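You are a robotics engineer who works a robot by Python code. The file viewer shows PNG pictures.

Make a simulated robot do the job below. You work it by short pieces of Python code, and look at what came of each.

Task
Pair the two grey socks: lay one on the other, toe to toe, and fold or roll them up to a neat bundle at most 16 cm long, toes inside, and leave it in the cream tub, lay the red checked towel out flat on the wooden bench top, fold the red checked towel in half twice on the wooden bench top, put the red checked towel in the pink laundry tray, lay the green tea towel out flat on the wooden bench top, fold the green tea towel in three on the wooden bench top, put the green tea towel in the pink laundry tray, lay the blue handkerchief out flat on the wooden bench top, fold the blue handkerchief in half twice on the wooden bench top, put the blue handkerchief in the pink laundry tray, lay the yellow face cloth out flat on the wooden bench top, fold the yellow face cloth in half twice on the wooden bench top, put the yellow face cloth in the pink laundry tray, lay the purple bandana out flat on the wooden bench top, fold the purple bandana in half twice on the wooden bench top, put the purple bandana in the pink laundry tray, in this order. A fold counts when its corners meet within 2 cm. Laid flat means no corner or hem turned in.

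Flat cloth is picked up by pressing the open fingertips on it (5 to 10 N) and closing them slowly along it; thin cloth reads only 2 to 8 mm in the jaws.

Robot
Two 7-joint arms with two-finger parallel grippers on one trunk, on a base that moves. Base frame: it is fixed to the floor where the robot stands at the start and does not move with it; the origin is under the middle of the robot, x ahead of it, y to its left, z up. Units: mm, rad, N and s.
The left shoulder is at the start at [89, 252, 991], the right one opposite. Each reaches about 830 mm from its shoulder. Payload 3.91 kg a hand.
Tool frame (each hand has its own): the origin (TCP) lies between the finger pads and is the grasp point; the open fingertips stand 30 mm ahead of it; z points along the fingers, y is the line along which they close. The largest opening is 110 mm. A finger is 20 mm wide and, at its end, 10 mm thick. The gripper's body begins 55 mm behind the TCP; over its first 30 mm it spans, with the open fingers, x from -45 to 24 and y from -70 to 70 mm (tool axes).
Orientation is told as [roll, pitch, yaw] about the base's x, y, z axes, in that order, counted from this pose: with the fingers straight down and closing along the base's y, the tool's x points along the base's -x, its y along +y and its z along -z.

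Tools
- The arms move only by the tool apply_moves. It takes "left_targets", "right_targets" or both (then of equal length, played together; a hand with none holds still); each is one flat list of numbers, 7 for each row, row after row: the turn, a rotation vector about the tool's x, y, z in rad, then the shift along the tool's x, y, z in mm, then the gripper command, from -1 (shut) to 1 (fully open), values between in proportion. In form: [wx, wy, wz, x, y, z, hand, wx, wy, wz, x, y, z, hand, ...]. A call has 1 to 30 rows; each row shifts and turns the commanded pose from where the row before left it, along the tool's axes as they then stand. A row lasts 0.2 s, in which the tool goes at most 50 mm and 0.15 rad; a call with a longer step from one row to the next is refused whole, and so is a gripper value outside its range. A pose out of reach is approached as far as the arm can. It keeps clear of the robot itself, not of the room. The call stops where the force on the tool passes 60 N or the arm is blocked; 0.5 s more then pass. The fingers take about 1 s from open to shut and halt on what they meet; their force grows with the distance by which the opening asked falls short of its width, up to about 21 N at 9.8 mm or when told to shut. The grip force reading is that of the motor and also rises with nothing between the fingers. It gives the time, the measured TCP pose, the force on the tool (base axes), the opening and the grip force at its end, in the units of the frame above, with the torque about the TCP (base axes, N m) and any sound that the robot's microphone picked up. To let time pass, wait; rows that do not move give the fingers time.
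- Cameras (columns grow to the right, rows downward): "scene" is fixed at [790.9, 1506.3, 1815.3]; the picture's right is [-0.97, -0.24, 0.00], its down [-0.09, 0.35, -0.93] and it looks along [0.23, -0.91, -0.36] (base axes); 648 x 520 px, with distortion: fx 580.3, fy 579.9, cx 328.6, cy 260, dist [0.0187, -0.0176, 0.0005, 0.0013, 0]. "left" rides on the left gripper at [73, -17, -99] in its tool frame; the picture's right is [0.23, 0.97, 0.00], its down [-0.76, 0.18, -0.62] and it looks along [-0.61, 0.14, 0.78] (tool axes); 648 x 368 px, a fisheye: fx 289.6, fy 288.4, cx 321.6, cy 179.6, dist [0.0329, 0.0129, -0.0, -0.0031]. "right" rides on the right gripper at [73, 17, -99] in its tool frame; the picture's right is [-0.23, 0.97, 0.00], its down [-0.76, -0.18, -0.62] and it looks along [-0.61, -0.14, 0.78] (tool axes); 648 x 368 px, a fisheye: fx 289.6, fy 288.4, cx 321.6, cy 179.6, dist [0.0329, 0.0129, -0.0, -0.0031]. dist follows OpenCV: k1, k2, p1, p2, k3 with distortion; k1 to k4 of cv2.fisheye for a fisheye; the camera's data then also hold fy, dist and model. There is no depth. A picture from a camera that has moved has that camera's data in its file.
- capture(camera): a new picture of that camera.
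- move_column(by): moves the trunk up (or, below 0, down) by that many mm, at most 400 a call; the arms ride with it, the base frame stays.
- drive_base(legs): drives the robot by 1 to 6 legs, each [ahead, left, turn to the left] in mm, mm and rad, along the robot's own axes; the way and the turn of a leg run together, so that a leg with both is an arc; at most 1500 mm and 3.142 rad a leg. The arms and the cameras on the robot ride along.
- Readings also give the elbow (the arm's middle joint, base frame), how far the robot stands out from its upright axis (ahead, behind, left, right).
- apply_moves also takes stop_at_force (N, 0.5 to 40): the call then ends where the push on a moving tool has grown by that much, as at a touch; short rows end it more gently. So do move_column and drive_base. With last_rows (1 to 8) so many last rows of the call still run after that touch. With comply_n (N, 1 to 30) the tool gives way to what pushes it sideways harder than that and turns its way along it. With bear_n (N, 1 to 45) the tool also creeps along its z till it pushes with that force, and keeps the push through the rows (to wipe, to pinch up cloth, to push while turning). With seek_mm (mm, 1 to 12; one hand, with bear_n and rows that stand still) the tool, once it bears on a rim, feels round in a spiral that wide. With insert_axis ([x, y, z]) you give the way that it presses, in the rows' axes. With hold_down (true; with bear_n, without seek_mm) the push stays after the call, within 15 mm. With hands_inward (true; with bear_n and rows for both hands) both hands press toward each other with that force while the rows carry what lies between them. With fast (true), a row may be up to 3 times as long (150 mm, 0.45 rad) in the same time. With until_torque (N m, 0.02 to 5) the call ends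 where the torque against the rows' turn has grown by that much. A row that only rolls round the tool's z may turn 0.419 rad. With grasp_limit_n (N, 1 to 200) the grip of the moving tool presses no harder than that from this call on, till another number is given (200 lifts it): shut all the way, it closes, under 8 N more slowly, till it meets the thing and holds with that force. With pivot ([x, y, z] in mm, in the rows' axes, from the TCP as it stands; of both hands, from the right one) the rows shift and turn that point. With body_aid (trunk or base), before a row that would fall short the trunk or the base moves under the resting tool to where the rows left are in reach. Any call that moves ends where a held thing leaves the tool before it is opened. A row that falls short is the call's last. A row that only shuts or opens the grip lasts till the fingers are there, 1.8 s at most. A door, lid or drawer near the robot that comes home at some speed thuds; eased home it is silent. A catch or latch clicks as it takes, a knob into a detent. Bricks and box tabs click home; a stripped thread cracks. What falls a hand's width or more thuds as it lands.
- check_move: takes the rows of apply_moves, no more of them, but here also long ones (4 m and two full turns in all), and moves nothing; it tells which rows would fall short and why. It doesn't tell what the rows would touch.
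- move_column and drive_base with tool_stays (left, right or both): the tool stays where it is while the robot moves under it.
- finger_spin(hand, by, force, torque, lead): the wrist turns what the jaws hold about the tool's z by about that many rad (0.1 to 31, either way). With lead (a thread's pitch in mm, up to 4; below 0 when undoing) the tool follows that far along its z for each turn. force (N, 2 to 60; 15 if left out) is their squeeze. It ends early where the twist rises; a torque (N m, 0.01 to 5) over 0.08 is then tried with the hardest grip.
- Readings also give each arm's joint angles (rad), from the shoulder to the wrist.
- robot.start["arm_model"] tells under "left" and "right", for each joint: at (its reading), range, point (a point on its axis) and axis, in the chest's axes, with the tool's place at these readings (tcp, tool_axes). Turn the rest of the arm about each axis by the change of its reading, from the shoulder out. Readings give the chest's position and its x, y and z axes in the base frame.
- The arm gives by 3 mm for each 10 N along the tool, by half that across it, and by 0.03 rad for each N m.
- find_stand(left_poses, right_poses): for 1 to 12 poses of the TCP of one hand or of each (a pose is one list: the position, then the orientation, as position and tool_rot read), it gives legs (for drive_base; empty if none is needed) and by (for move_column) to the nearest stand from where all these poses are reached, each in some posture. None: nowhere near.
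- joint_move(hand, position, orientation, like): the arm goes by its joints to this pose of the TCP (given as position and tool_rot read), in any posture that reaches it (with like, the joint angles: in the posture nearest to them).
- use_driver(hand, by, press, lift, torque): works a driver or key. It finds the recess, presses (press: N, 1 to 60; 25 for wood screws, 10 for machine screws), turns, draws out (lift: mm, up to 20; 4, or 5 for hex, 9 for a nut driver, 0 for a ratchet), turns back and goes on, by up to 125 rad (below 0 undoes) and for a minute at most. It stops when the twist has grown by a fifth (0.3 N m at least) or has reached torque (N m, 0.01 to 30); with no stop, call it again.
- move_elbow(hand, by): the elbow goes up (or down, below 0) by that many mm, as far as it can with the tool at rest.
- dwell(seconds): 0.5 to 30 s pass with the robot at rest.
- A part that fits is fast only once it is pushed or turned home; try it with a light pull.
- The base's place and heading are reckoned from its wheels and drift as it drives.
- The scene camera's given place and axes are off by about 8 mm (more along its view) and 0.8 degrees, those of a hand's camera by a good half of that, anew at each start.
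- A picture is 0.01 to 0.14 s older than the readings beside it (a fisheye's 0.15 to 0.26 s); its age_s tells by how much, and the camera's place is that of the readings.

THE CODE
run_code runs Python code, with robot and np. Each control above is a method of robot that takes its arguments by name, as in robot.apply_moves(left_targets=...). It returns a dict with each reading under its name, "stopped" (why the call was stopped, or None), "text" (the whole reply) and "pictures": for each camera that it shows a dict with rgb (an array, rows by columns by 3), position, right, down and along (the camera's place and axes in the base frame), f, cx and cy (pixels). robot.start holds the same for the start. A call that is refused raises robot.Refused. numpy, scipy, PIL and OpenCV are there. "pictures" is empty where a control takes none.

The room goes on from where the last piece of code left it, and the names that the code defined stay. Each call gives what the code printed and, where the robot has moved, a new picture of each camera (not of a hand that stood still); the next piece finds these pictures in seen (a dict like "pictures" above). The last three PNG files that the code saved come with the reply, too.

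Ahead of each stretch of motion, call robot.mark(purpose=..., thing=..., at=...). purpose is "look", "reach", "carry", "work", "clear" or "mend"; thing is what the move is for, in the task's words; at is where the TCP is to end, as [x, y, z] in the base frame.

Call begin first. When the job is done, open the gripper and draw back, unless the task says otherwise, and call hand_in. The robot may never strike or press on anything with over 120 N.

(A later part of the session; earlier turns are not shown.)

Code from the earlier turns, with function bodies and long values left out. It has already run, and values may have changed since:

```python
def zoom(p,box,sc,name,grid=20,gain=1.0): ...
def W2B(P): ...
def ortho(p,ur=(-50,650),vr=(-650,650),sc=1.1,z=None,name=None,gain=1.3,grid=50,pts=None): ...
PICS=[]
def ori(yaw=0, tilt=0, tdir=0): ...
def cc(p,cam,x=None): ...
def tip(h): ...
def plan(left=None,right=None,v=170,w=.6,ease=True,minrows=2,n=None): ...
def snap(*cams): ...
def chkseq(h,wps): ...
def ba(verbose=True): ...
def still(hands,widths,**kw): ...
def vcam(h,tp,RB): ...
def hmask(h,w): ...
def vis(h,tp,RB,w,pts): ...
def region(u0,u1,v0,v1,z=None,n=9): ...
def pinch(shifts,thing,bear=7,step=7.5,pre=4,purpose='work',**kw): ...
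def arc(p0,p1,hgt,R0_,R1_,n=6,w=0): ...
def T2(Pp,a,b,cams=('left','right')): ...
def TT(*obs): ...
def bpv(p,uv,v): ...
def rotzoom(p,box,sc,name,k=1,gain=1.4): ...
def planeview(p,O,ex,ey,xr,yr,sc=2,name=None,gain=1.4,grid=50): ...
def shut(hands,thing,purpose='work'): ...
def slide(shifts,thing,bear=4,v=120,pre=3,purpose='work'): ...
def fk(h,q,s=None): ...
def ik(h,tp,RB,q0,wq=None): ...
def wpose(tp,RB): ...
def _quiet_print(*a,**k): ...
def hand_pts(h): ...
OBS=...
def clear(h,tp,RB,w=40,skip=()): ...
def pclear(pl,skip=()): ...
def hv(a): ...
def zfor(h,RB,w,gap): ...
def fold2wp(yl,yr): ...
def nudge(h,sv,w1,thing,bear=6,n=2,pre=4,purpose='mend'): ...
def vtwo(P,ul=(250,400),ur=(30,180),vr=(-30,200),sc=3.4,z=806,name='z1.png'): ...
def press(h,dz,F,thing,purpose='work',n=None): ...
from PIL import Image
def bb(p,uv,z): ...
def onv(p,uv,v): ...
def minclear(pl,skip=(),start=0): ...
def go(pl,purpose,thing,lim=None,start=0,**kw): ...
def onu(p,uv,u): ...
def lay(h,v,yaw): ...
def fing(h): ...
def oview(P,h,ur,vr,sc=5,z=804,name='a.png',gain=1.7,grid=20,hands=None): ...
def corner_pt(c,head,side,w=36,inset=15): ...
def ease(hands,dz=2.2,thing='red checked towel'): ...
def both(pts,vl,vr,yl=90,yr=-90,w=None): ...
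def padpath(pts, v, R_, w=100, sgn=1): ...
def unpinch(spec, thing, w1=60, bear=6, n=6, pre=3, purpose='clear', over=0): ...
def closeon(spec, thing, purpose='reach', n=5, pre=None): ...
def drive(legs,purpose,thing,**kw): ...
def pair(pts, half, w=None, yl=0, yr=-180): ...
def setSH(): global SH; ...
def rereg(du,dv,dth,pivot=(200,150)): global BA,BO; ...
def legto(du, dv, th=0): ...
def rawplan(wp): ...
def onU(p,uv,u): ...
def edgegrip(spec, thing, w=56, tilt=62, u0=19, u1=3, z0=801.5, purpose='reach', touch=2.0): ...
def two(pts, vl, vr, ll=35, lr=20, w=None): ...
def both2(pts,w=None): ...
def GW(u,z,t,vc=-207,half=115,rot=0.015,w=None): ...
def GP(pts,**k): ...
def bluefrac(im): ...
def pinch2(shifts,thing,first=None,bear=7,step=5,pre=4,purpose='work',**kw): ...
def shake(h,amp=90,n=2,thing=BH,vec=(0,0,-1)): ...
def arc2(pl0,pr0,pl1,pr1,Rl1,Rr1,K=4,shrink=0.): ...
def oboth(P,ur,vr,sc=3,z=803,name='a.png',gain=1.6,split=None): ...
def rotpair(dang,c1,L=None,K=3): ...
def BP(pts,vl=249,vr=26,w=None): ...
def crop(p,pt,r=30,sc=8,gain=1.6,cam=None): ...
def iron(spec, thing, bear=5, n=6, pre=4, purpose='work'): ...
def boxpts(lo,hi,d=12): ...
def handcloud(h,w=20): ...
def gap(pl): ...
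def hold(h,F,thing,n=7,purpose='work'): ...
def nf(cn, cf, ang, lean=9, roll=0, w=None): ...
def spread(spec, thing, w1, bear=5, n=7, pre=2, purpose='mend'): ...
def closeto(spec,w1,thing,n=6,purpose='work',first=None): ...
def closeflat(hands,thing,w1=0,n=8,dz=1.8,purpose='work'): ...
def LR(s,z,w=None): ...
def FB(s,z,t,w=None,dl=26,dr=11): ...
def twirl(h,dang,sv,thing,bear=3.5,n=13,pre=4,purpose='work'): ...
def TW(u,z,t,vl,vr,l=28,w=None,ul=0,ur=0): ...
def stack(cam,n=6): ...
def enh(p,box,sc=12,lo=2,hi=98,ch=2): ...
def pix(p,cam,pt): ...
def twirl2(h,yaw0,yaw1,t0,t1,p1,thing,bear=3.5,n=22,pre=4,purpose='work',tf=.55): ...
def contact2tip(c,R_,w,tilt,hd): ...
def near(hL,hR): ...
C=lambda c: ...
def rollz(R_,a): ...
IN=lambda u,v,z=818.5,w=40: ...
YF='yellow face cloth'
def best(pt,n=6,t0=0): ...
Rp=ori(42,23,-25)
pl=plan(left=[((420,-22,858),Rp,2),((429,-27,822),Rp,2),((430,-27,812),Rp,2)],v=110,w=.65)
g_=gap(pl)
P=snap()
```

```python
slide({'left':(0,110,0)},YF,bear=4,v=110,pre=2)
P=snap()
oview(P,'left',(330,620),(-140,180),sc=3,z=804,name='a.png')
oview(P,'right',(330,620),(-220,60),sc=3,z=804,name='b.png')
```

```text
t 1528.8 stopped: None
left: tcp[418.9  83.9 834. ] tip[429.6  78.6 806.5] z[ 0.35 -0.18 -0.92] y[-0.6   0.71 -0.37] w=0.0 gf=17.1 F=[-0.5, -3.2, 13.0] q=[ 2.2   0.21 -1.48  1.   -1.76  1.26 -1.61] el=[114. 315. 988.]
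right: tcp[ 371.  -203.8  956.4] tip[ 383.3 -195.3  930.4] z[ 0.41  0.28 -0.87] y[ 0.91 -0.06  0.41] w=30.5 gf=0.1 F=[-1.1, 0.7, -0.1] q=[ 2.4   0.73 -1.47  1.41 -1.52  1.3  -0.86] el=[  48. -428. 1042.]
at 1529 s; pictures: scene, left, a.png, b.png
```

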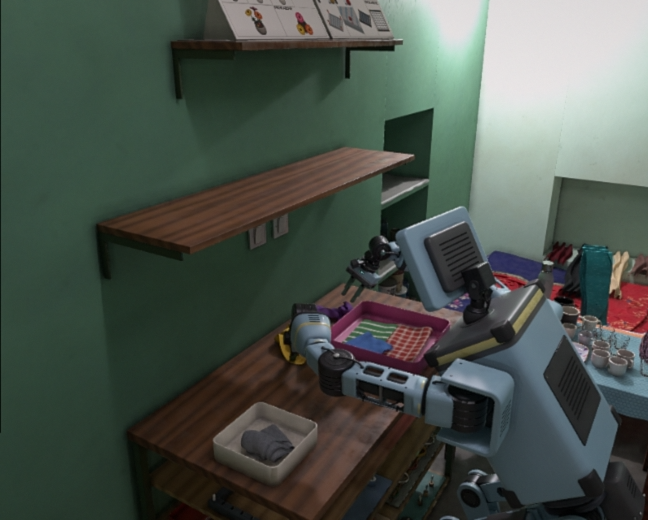

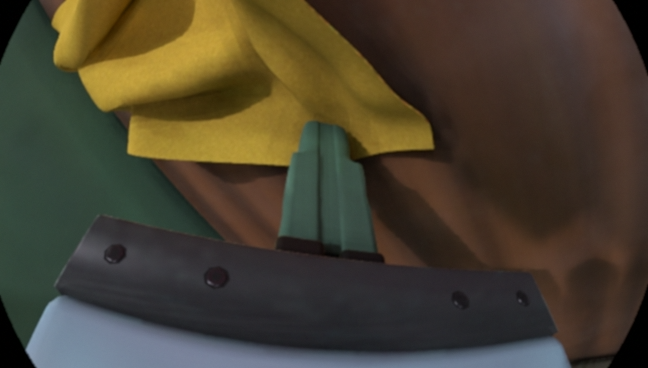

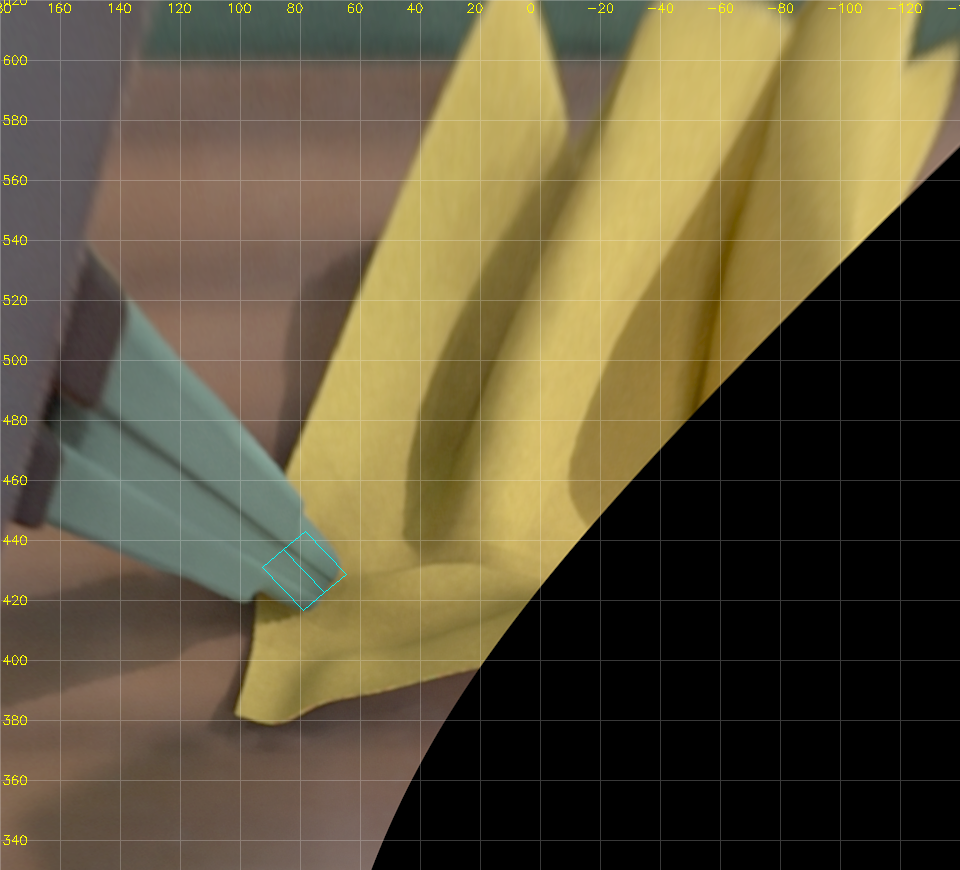

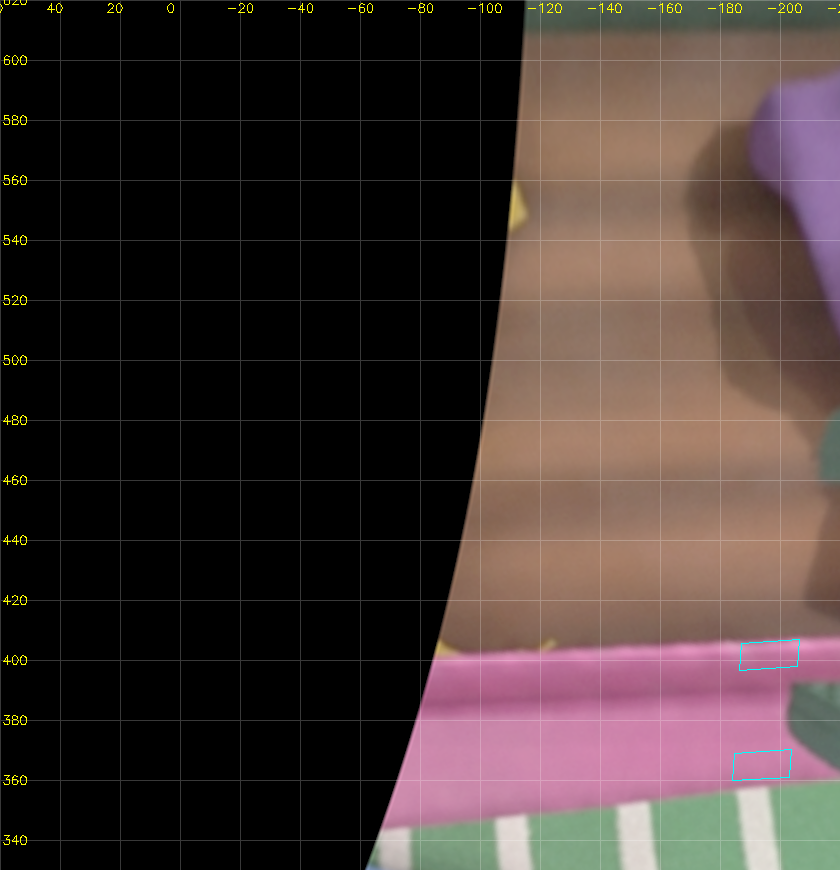

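```python
slide({'left':(-25,195,2.0)},YF,bear=4,v=130,pre=1)
pl=plan(right=[((385,-60,925),ori(-80,24,30),20),((385,45,895),ori(-70,18,20),2)],v=170)
g_=gap(pl);print(g_);assert min(g_)>15
go(pl,'reach',YF)
P=snap()
oview(P,'left',(300,620),(-20,340),sc=2.6,z=804,name='a.png')
oview(P,'right',(300,620),(-60,300),sc=2.6,z=804,name='b.png')
```

```text
t 1531.5 stopped: None
left: tcp[397.  278.6 833.2] tip[407.7 273.3 805.7] z[ 0.36 -0.18 -0.92] y[-0.6   0.71 -0.37] w=0.0 gf=16.9 F=[0.2, -3.9, 14.0] q=[ 2.16  0.68 -1.42  1.29 -1.7   1.26 -1.81] el=[ 59. 460. 978.]
right: tcp[ 370.9 -204.   956.4] tip[ 383.2 -195.5  930.4] z[ 0.41  0.28 -0.87] y[ 0.91 -0.06  0.41] w=30.5 gf=0.0 F=[-0.2, -0.4, 1.2] q=[ 2.4   0.73 -1.47  1.41 -1.52  1.3  -0.86] el=[  48. -428. 1042.]
[327, 300, 265, 230, 195, 158, 120, 90, 80]
{'r.reach': 602, 'r.trayL': 53, 'r.trayF': 56}
rows 9
t 1534.9 stopped: None
left: tcp[396.8 278.9 833.2] tip[407.5 273.5 805.7] z[ 0.36 -0.18 -0.92] y[-0.6   0.71 -0.37] w=0.0 gf=17.0 F=[0.1, -2.4, 14.3] q=[ 2.16  0.68 -1.42  1.29 -1.7   1.27 -1.81] el=[ 59. 460. 978.]
right: tcp[378.6  41.6 924.2] tip[387.5  44.9 895.7] z[ 0.3   0.11 -0.95] y[0.89 0.32 0.32] w=0.0 gf=16.7 F=[-0.1, 0.1, -0.4] q=[ 2.41 -0.01 -1.55  0.87 -1.59  1.44 -1.02] el=[ 110. -199. 1054.]
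at 1535 s; pictures: scene, right, left, a.png, b.png
```

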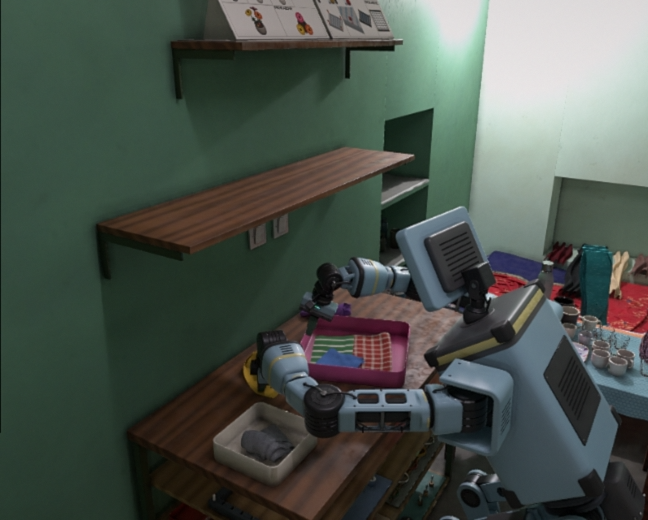

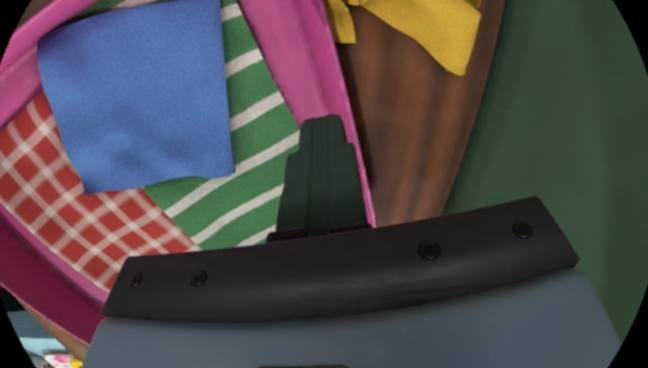

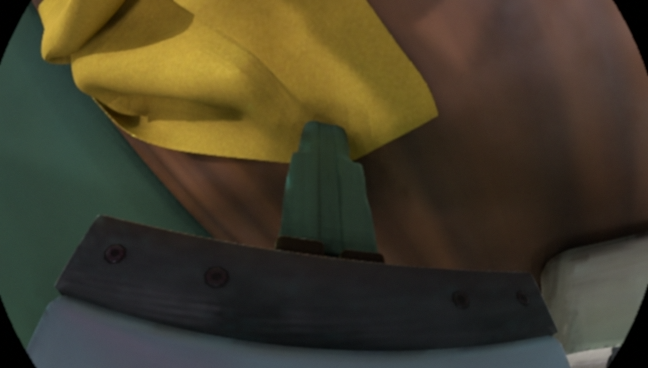

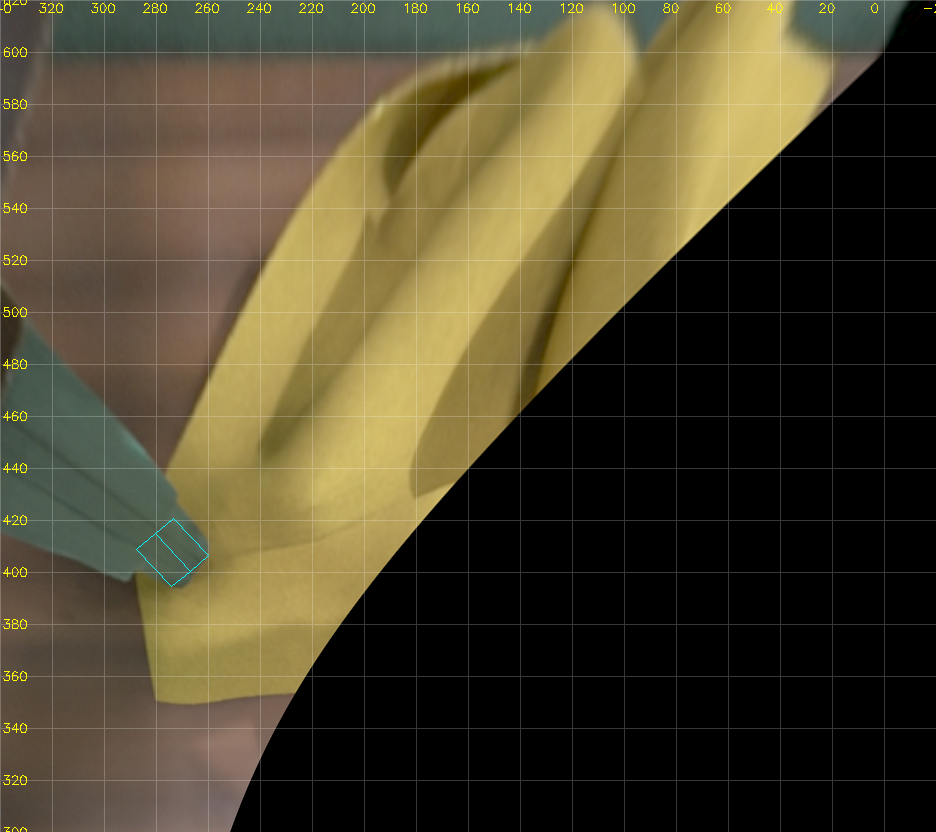

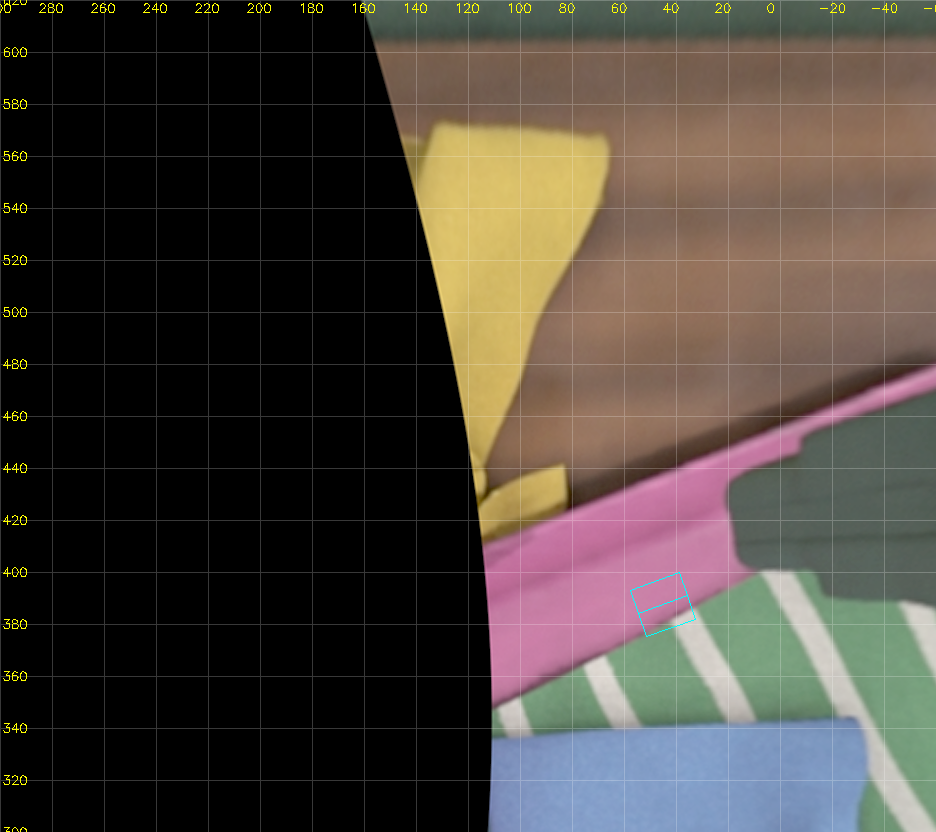

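```python
ps_=stack('scene');old=PICS[-6][0]['scene'];print(PICS[-6][1]['time_s'],[s['time_s'] for o,s in PICS[-8:]])
zoom(ps_,(280,290,460,400),7,'a.png',gain=1.6,grid=10)
o0=[o for o,s in PICS if s['time_s']==1519.1][0]['scene']
zoom(o0,(280,290,460,400),7,'b.png',gain=1.6,grid=10)
oview(P,'right',(-20,560),(-330,200),sc=1.8,z=858,name='c.png')
```

```text
1519.1 [1513.2, 1517.1, 1519.1, 1521.3, 1523.8, 1526.8, 1528.8, 1534.9]
at 1535 s; pictures: a.png, b.png, c.png
```

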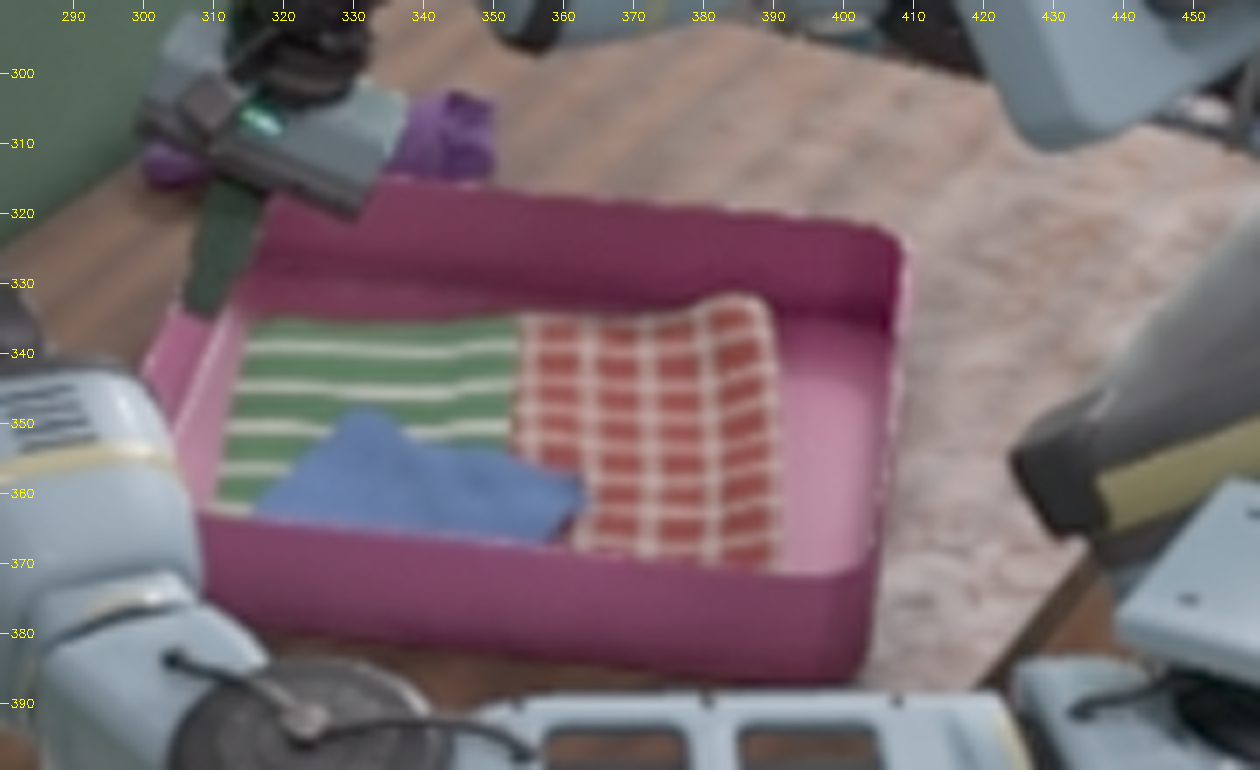

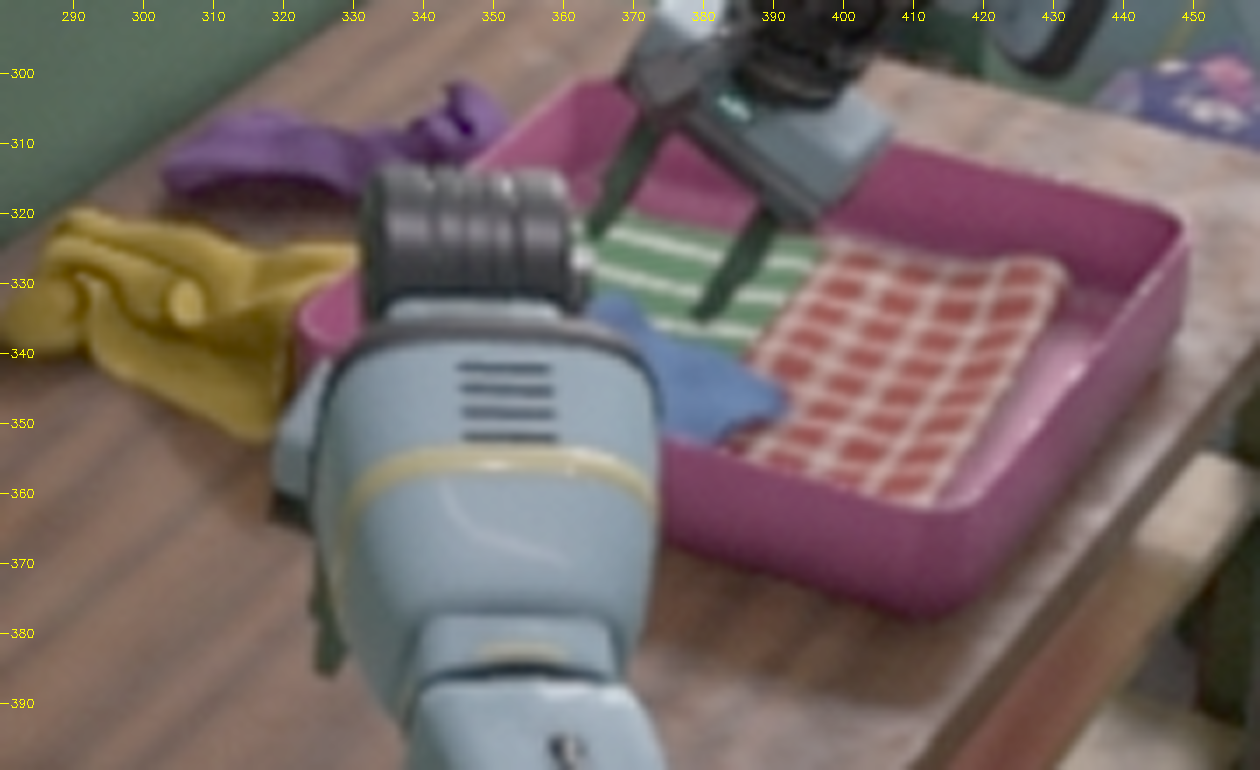

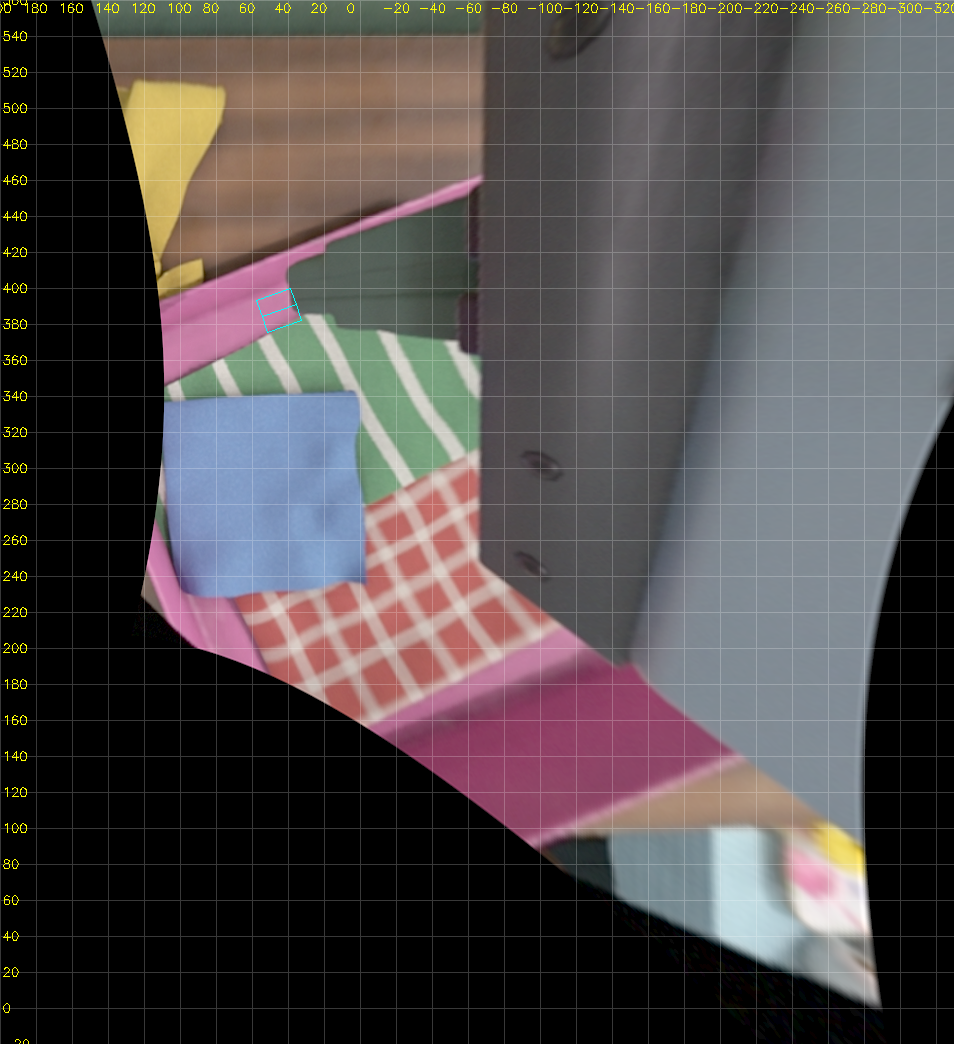

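```python
s0=robot.start['pictures']['scene']
ims=[ortho(cc(p,'scene'),(-40,600),(-480,220),1,z=858,gain=1.6,grid=40) for p in(s0,o0,dict(ps_,rgb=ps_['rgb'].astype(np.uint8)))]
Image.fromarray(np.hstack(ims)).save('a.png')
```

```text
at 1535 s; pictures: none, as the robot has not moved
```

View /tmp/a.png

```text
The path /tmp/a.png does not exist. Please provide a valid path.
```

```python
Image.fromarray(np.hstack(ims)).save('b.png'); print(ims[0].shape)
```

```text
(640, 700, 3)
at 1535 s; pictures: none, as the robot has not moved
```

```python
import os;print(os.getcwd(),os.listdir('.'))
for nm,p in(('t0.png',s0),('t1.png',o0),('t2.png',dict(ps_,rgb=ps_['rgb'].astype(np.uint8)))):
    Image.fromarray(ortho(cc(p,'scene'),(-20,560),(-460,200),1.4,z=858,gain=1.6,grid=40)).save(nm)
print(OBS)
```

```text
/workdir/runs/start0 ['now.json', '.link', 'q_scene.png', 'r.png', '.new', 'a.png', '.mark', 'o0.png', 'c.png', 's.png', 'q_right.png', '.shown', 'z3.png', 'z1.png', 'l.png', 'printed.txt', 'pics', 'z2.png', 'q_left.png', 'b.png']
{'tub': ((130, 349, 0), (333, 552, 869)), 'bench': ((10, -590, 0), (612, 590, 801)), 'wall': ((608, -2000, 0), (900, 2000, 3000)), 'shelf': ((311, -700, 1370), (620, 700, 1410)), 'trayL': ((33, -48, 0), (390, -36, 859)), 'trayR': ((33, -392, 0), (400, -379, 859)), 'trayN': ((30, -392, 0), (42, -46, 859)), 'trayF': ((388, -392, 0), (405, -46, 859))}
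at 1535 s; pictures: t0.png, t1.png, t2.png
```

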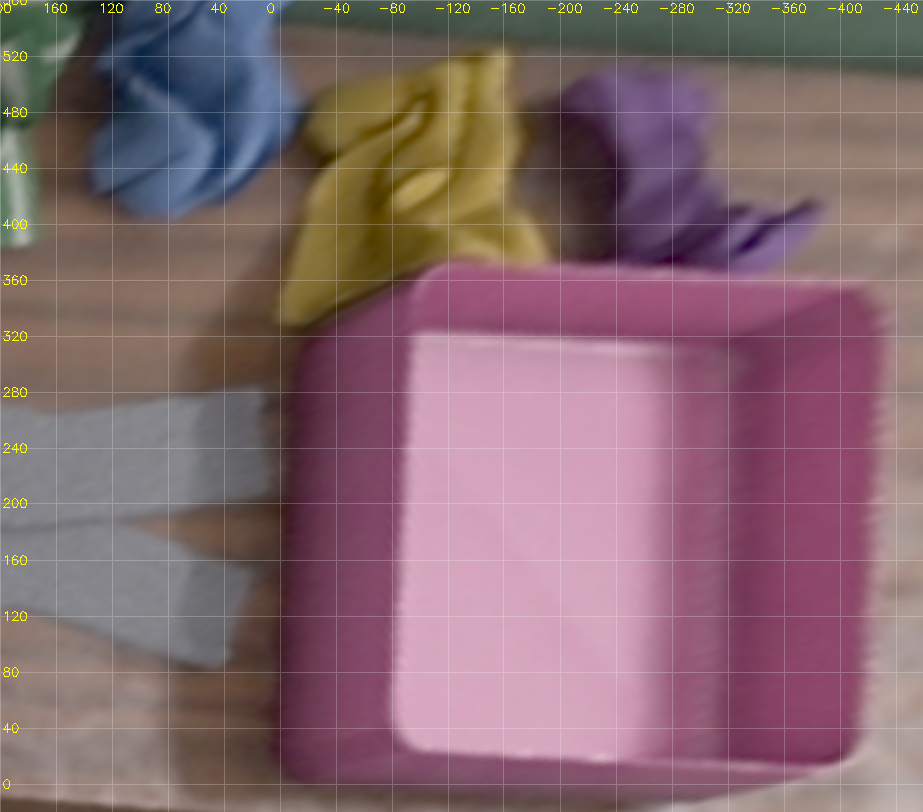

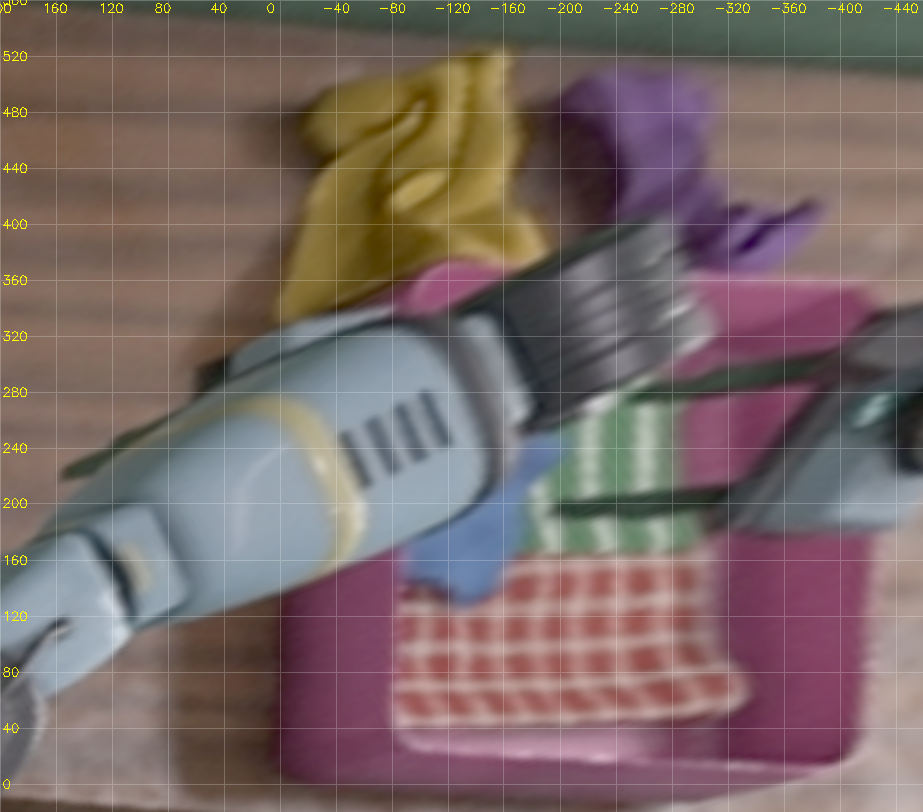

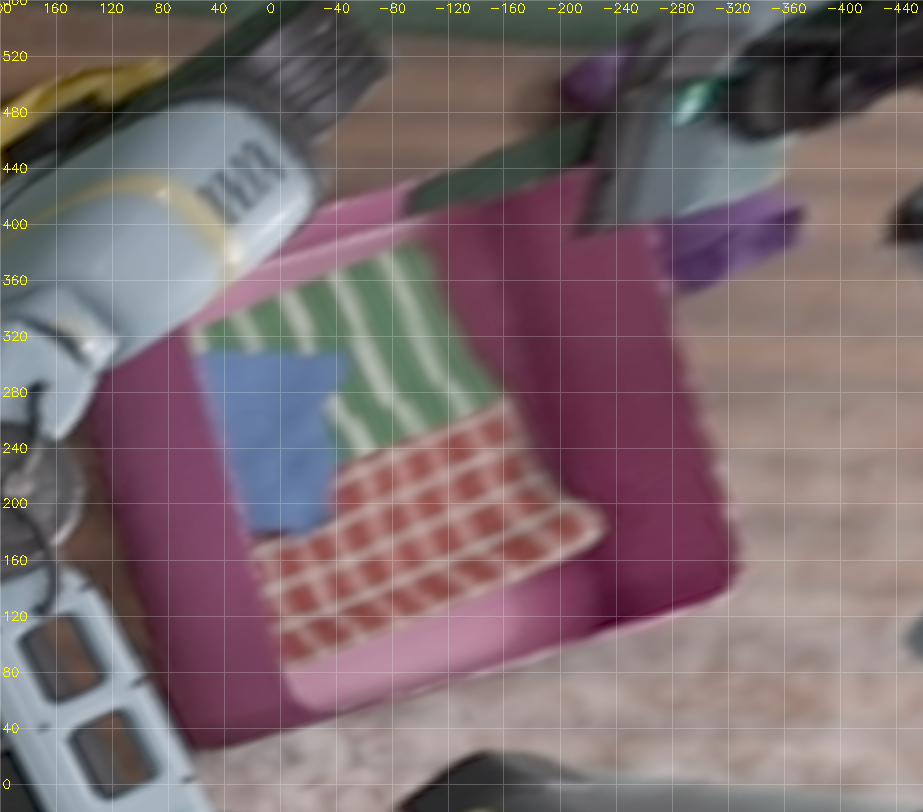

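```python
OBS0=dict(OBS)
for k in('trayL','trayR','trayN','trayF'): OBS.pop(k)
pl=plan(right=[((335,-90,915),ori(-25,10,15),20),((284,-245,888),ori(21,0,0),30)],v=170,w=.68)
g_=gap(pl);print(g_);assert min(g_)>15
go(pl,'mend','pink laundry tray')
P=snap()
oview(P,'right',(160,620),(-420,40),sc=2,z=858,name='a.png')
oview(P,'right',(160,620),(-420,40),sc=2,z=803,name='b.png')
```

```text
[87, 100, 112, 129, 153, 180, 211, 242, 268, 294, 313, 333, 349, 355]
{'r.reach': 600}
rows 14
t 1538.3 stopped: None
left: tcp[396.9 279.  833.2] tip[407.6 273.7 805.7] z[ 0.36 -0.18 -0.92] y[-0.6   0.71 -0.37] w=0.0 gf=16.7 F=[-1.4, -3.4, 15.1] q=[ 2.15  0.68 -1.42  1.29 -1.7   1.26 -1.81] el=[ 58. 459. 979.]
right: tcp[ 285.2 -242.9  920.4] tip[ 285.  -243.1  890.4] z[-0.01 -0.01 -1.  ] y[-0.36  0.93 -0.  ] w=29.7 gf=0.0 F=[0.1, 0.1, 0.2] q=[ 2.42  0.73 -1.53  1.47 -1.43  1.78 -2.75] el=[  50. -426. 1046.]
at 1538 s; pictures: scene, right, a.png, b.png
```

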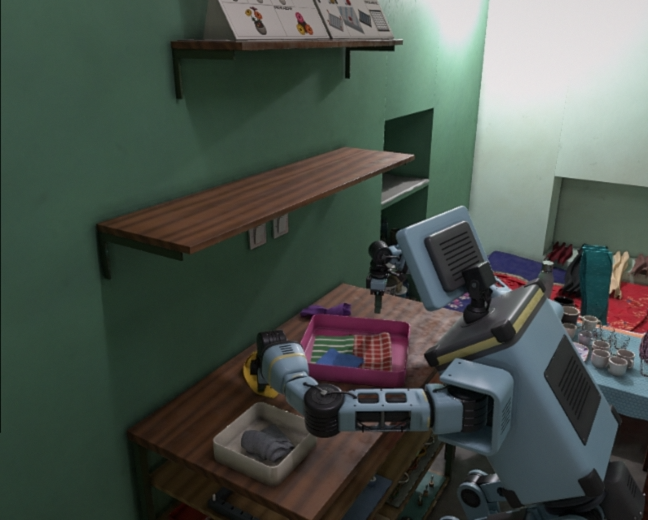

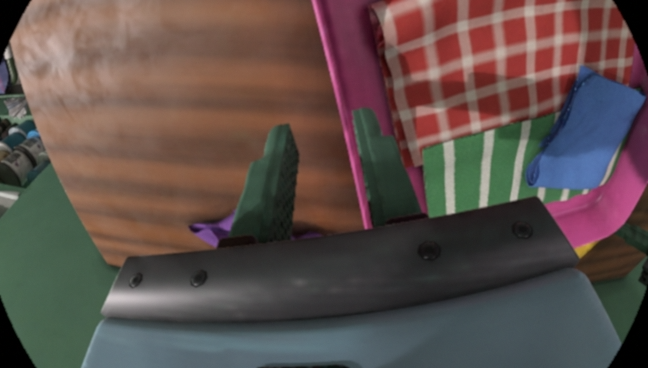

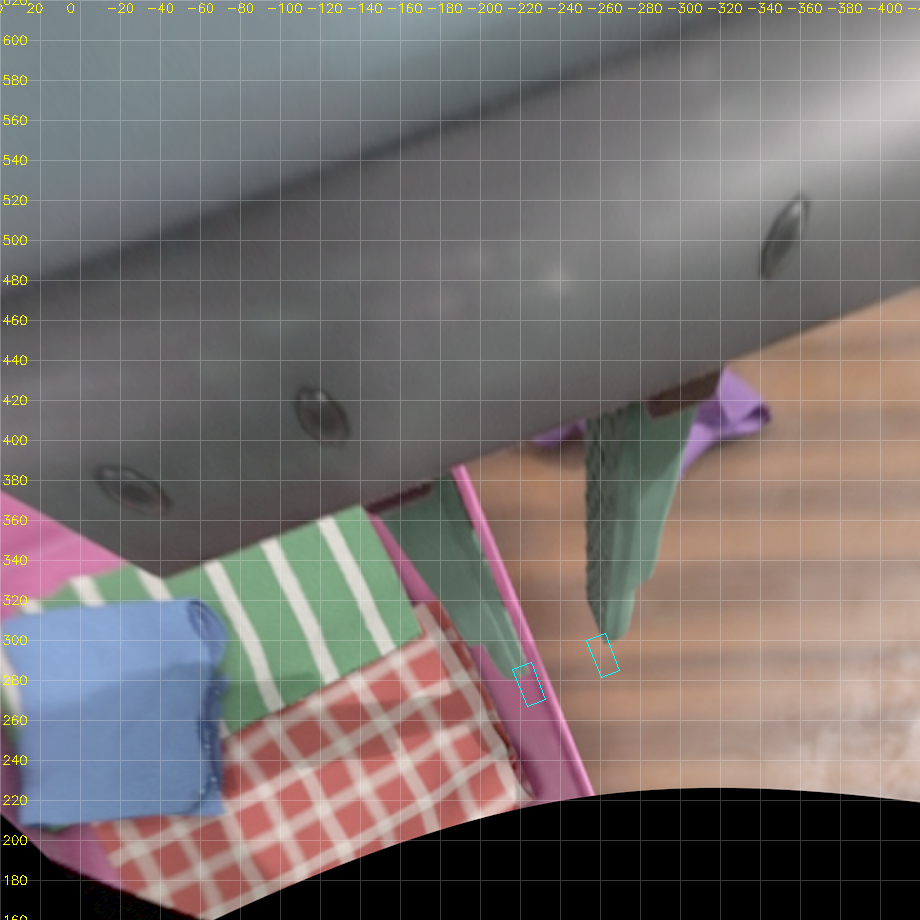

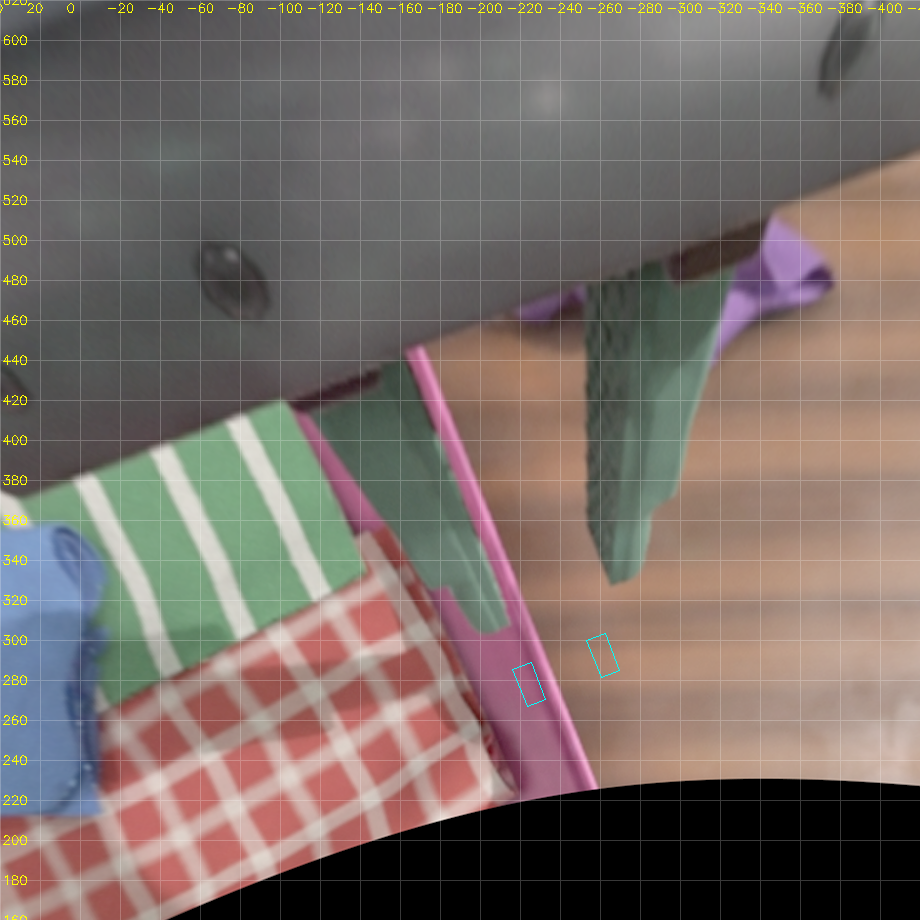

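```python
TR='pink laundry tray'
go(plan(right=[((280,-232,874),ori(21.5,0,0),28),((280,-232,839),ori(21.5,0,0),26)],v=100),'mend',TR,quiet=True)
closeon({'right':(0,0,0)},TR,purpose='mend',n=3)
P=snap('right','scene')
zoom(P['right'],(225,0,425,220),4,'b.png',gain=1.8,grid=10)
```

```text
{'r.reach': 510, 'r.ftip': 38.0}
t 1541.4 stopped: None
left: tcp[396.8 279.  833.2] tip[407.5 273.6 805.7] z[ 0.36 -0.18 -0.92] y[-0.6   0.71 -0.37] w=0.0 gf=16.9 F=[-0.3, -2.4, 15.8] q=[ 2.15  0.68 -1.42  1.29 -1.7   1.26 -1.81] el=[ 58. 459. 979.]
right: tcp[ 279.7 -234.7  869. ] tip[ 279.9 -234.7  839. ] z[ 0.01  0.   -1.  ] y[-0.37  0.93 -0.  ] w=2.8 gf=21.0 F=[0.2, 0.0, 0.1] q=[ 2.33  0.75 -1.55  1.55 -1.49  1.68 -2.71] el=[  50. -434. 1022.]
at 1541 s; pictures: scene, right, b.png
```

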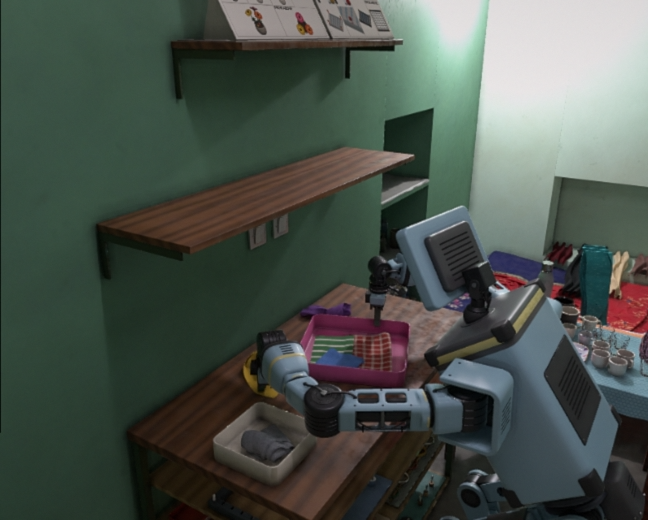

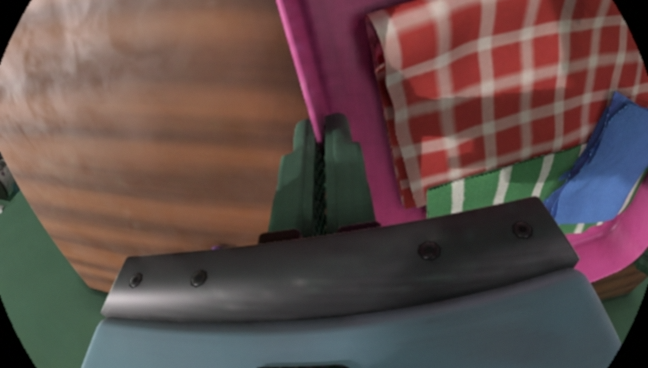

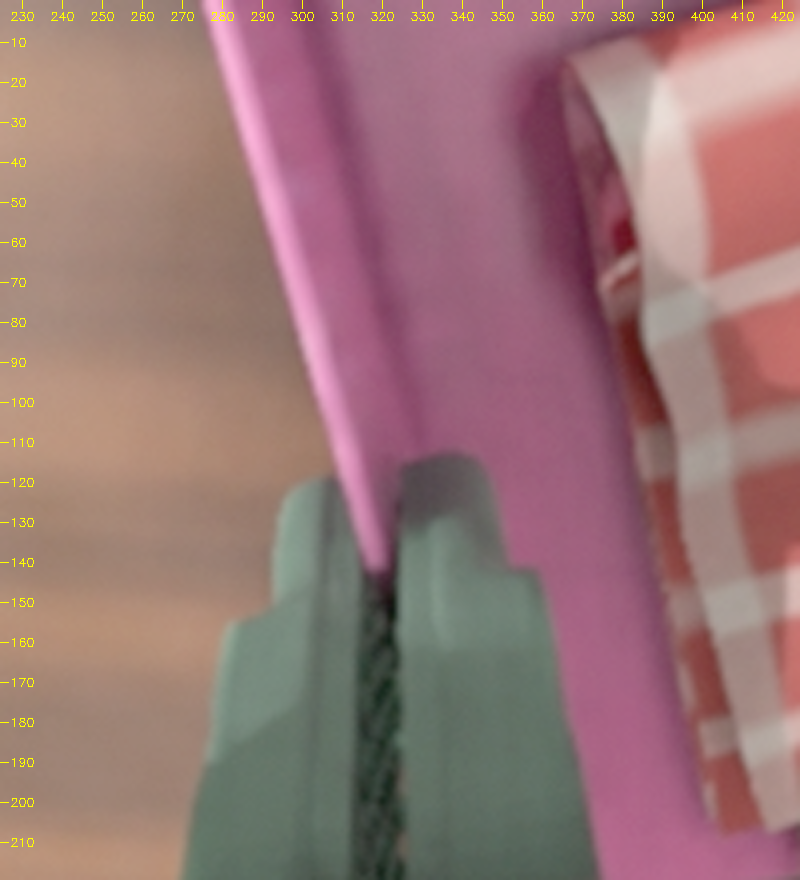

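```python
go(plan(right=[((203,-292,839.3),ori(11,0,0),0),((155.5,-372,839),ori(1,0,0),0)],v=65),'mend',TR)
P=snap()
ps_=stack('scene',3)
Image.fromarray(ortho(cc(dict(ps_,rgb=ps_['rgb'].astype(np.uint8)),'scene'),(-20,560),(-460,200),1.4,z=858,gain=1.6,grid=40)).save('t2.png')
oview(P,'left',(300,620),(-20,340),sc=2.6,z=804,name='a.png')
```

```text
{'r.reach': 492, 'r.ftip': 37.9}
rows 17
t 1545.3 stopped: None
left: tcp[396.3 277.6 832.9] tip[407.  272.3 805.4] z[ 0.36 -0.17 -0.92] y[-0.6   0.71 -0.37] w=0.0 gf=16.1 F=[-0.4, -2.0, 15.2] q=[ 2.15  0.68 -1.42  1.29 -1.7   1.26 -1.81] el=[ 58. 459. 979.]
right: tcp[ 156.2 -371.5  868.6] tip[ 156.3 -371.5  838.6] z[ 0.  0. -1.] y[-0.02  1.    0.  ] w=2.8 gf=21.1 F=[0.5, -0.1, -1.0] q=[ 2.36  1.3  -1.53  1.98 -1.46  1.72 -2.46] el=[ -94. -542. 1007.]
at 1545 s; pictures: scene, right, t2.png, a.png
```

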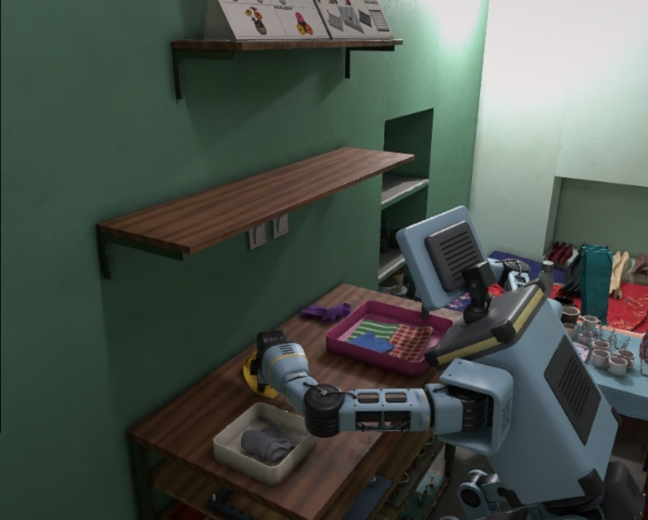

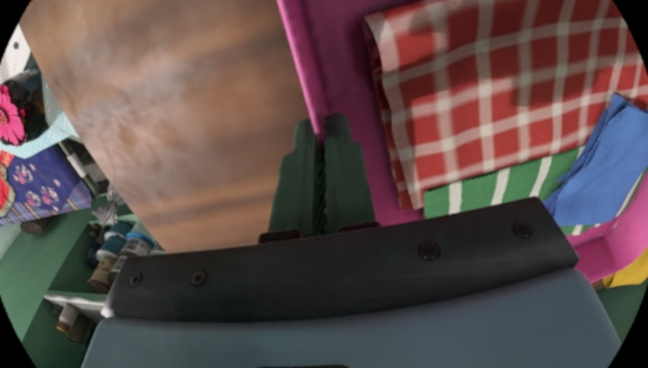

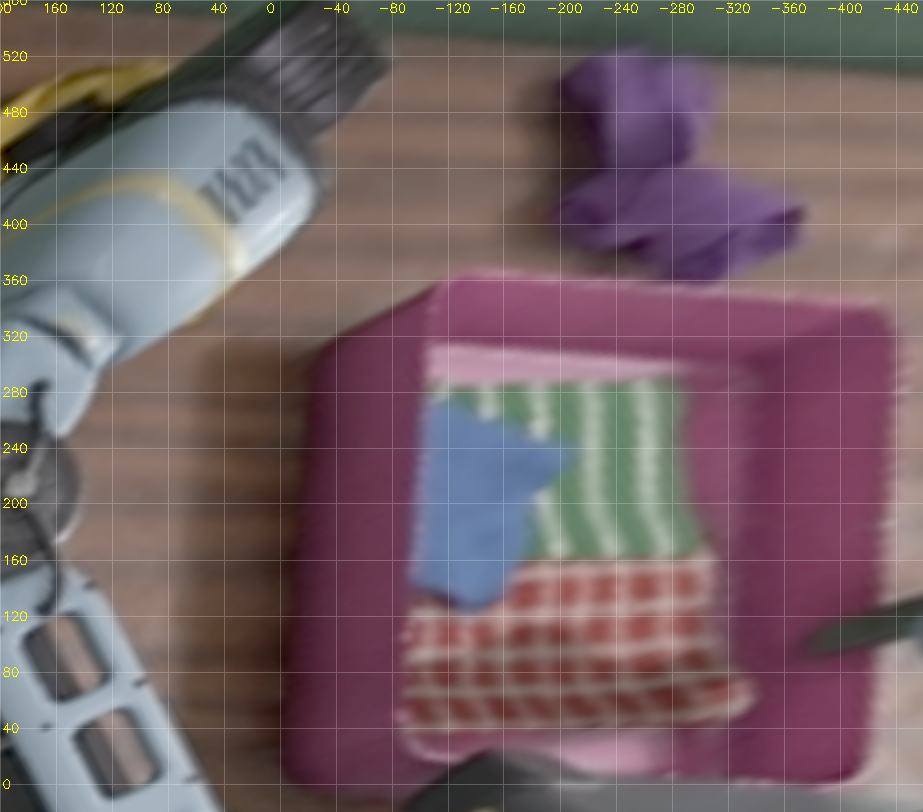

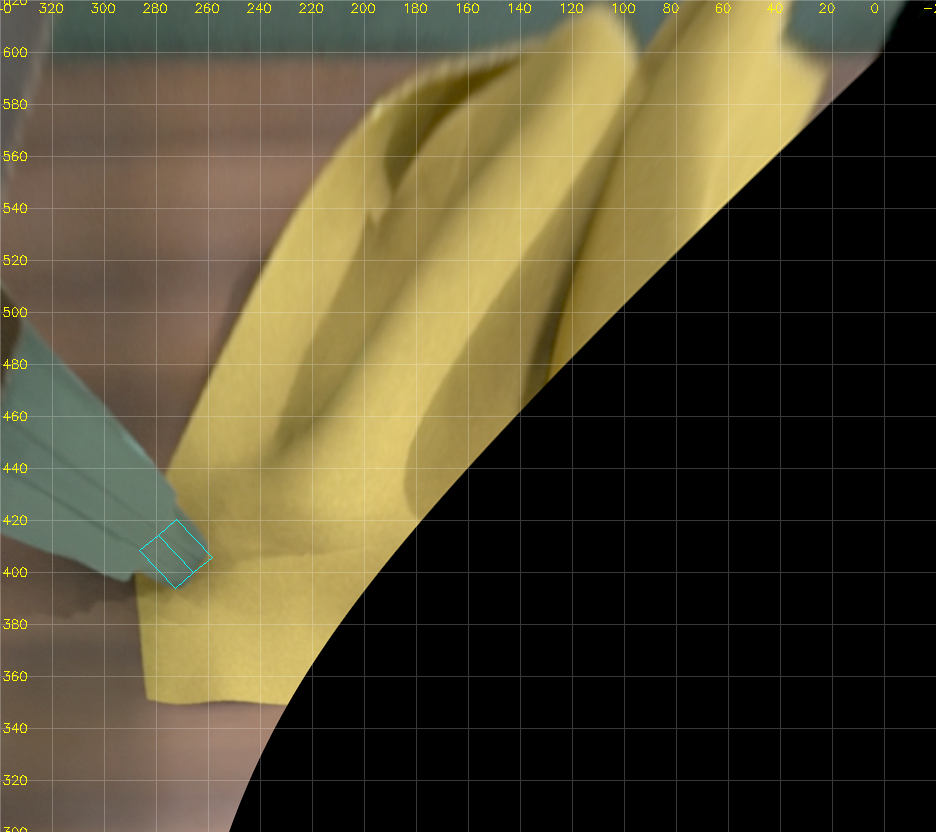

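```python
OBS.update(trayL=((25,-48,0),(384,-36,859)),trayR=((25,-380,0),(384,-366,859)),trayN=((22,-380,0),(34,-40,859)),trayF=((376,-380,0),(392,-40,859)))
t_=tip('right')
pl=plan(right=[(t_+[0,0,3],None,22),(t_+[0,0,36],None,24),((250,-200,925),ori(-30,8,15),20),((378,50,900),ori(-62,18,20),2)],v=190,w=.68)
g_=gap(pl);print(g_);assert min(g_)>15
go(pl,'reach',YF,lim=dict(trayR=-10))
P=snap()
oview(P,'right',(300,620),(-80,280),sc=2.6,z=804,name='b.png')
zoom(stack('scene',3),(230,310,340,410),9,'c.png',gain=1.6,grid=10)
```

```text
[502, 503, 505, 497, 473, 435, 389, 347, 307, 269, 232, 195, 161, 128, 100, 83, 75]
{'r.reach': 599, 'r.ftip': 37.8, 'r.trayR': -6, 'r.trayL': 53}
rows 17
t 1549.2 stopped: None
left: tcp[396.1 277.8 832.9] tip[406.8 272.6 805.4] z[ 0.36 -0.17 -0.92] y[-0.6   0.71 -0.37] w=0.0 gf=16.3 F=[0.3, -1.8, 14.8] q=[ 2.16  0.68 -1.42  1.29 -1.7   1.27 -1.81] el=[ 57. 459. 980.]
right: tcp[369.7  48.2 925.4] tip[378.3  51.2 896.8] z[ 0.29  0.1  -0.95] y[0.84 0.45 0.3 ] w=0.2 gf=16.4 F=[-0.1, -0.2, -0.3] q=[ 2.42 -0.01 -1.55  0.9  -1.58  1.46 -1.13] el=[ 110. -194. 1057.]
at 1549 s; pictures: scene, right, b.png, c.png
```

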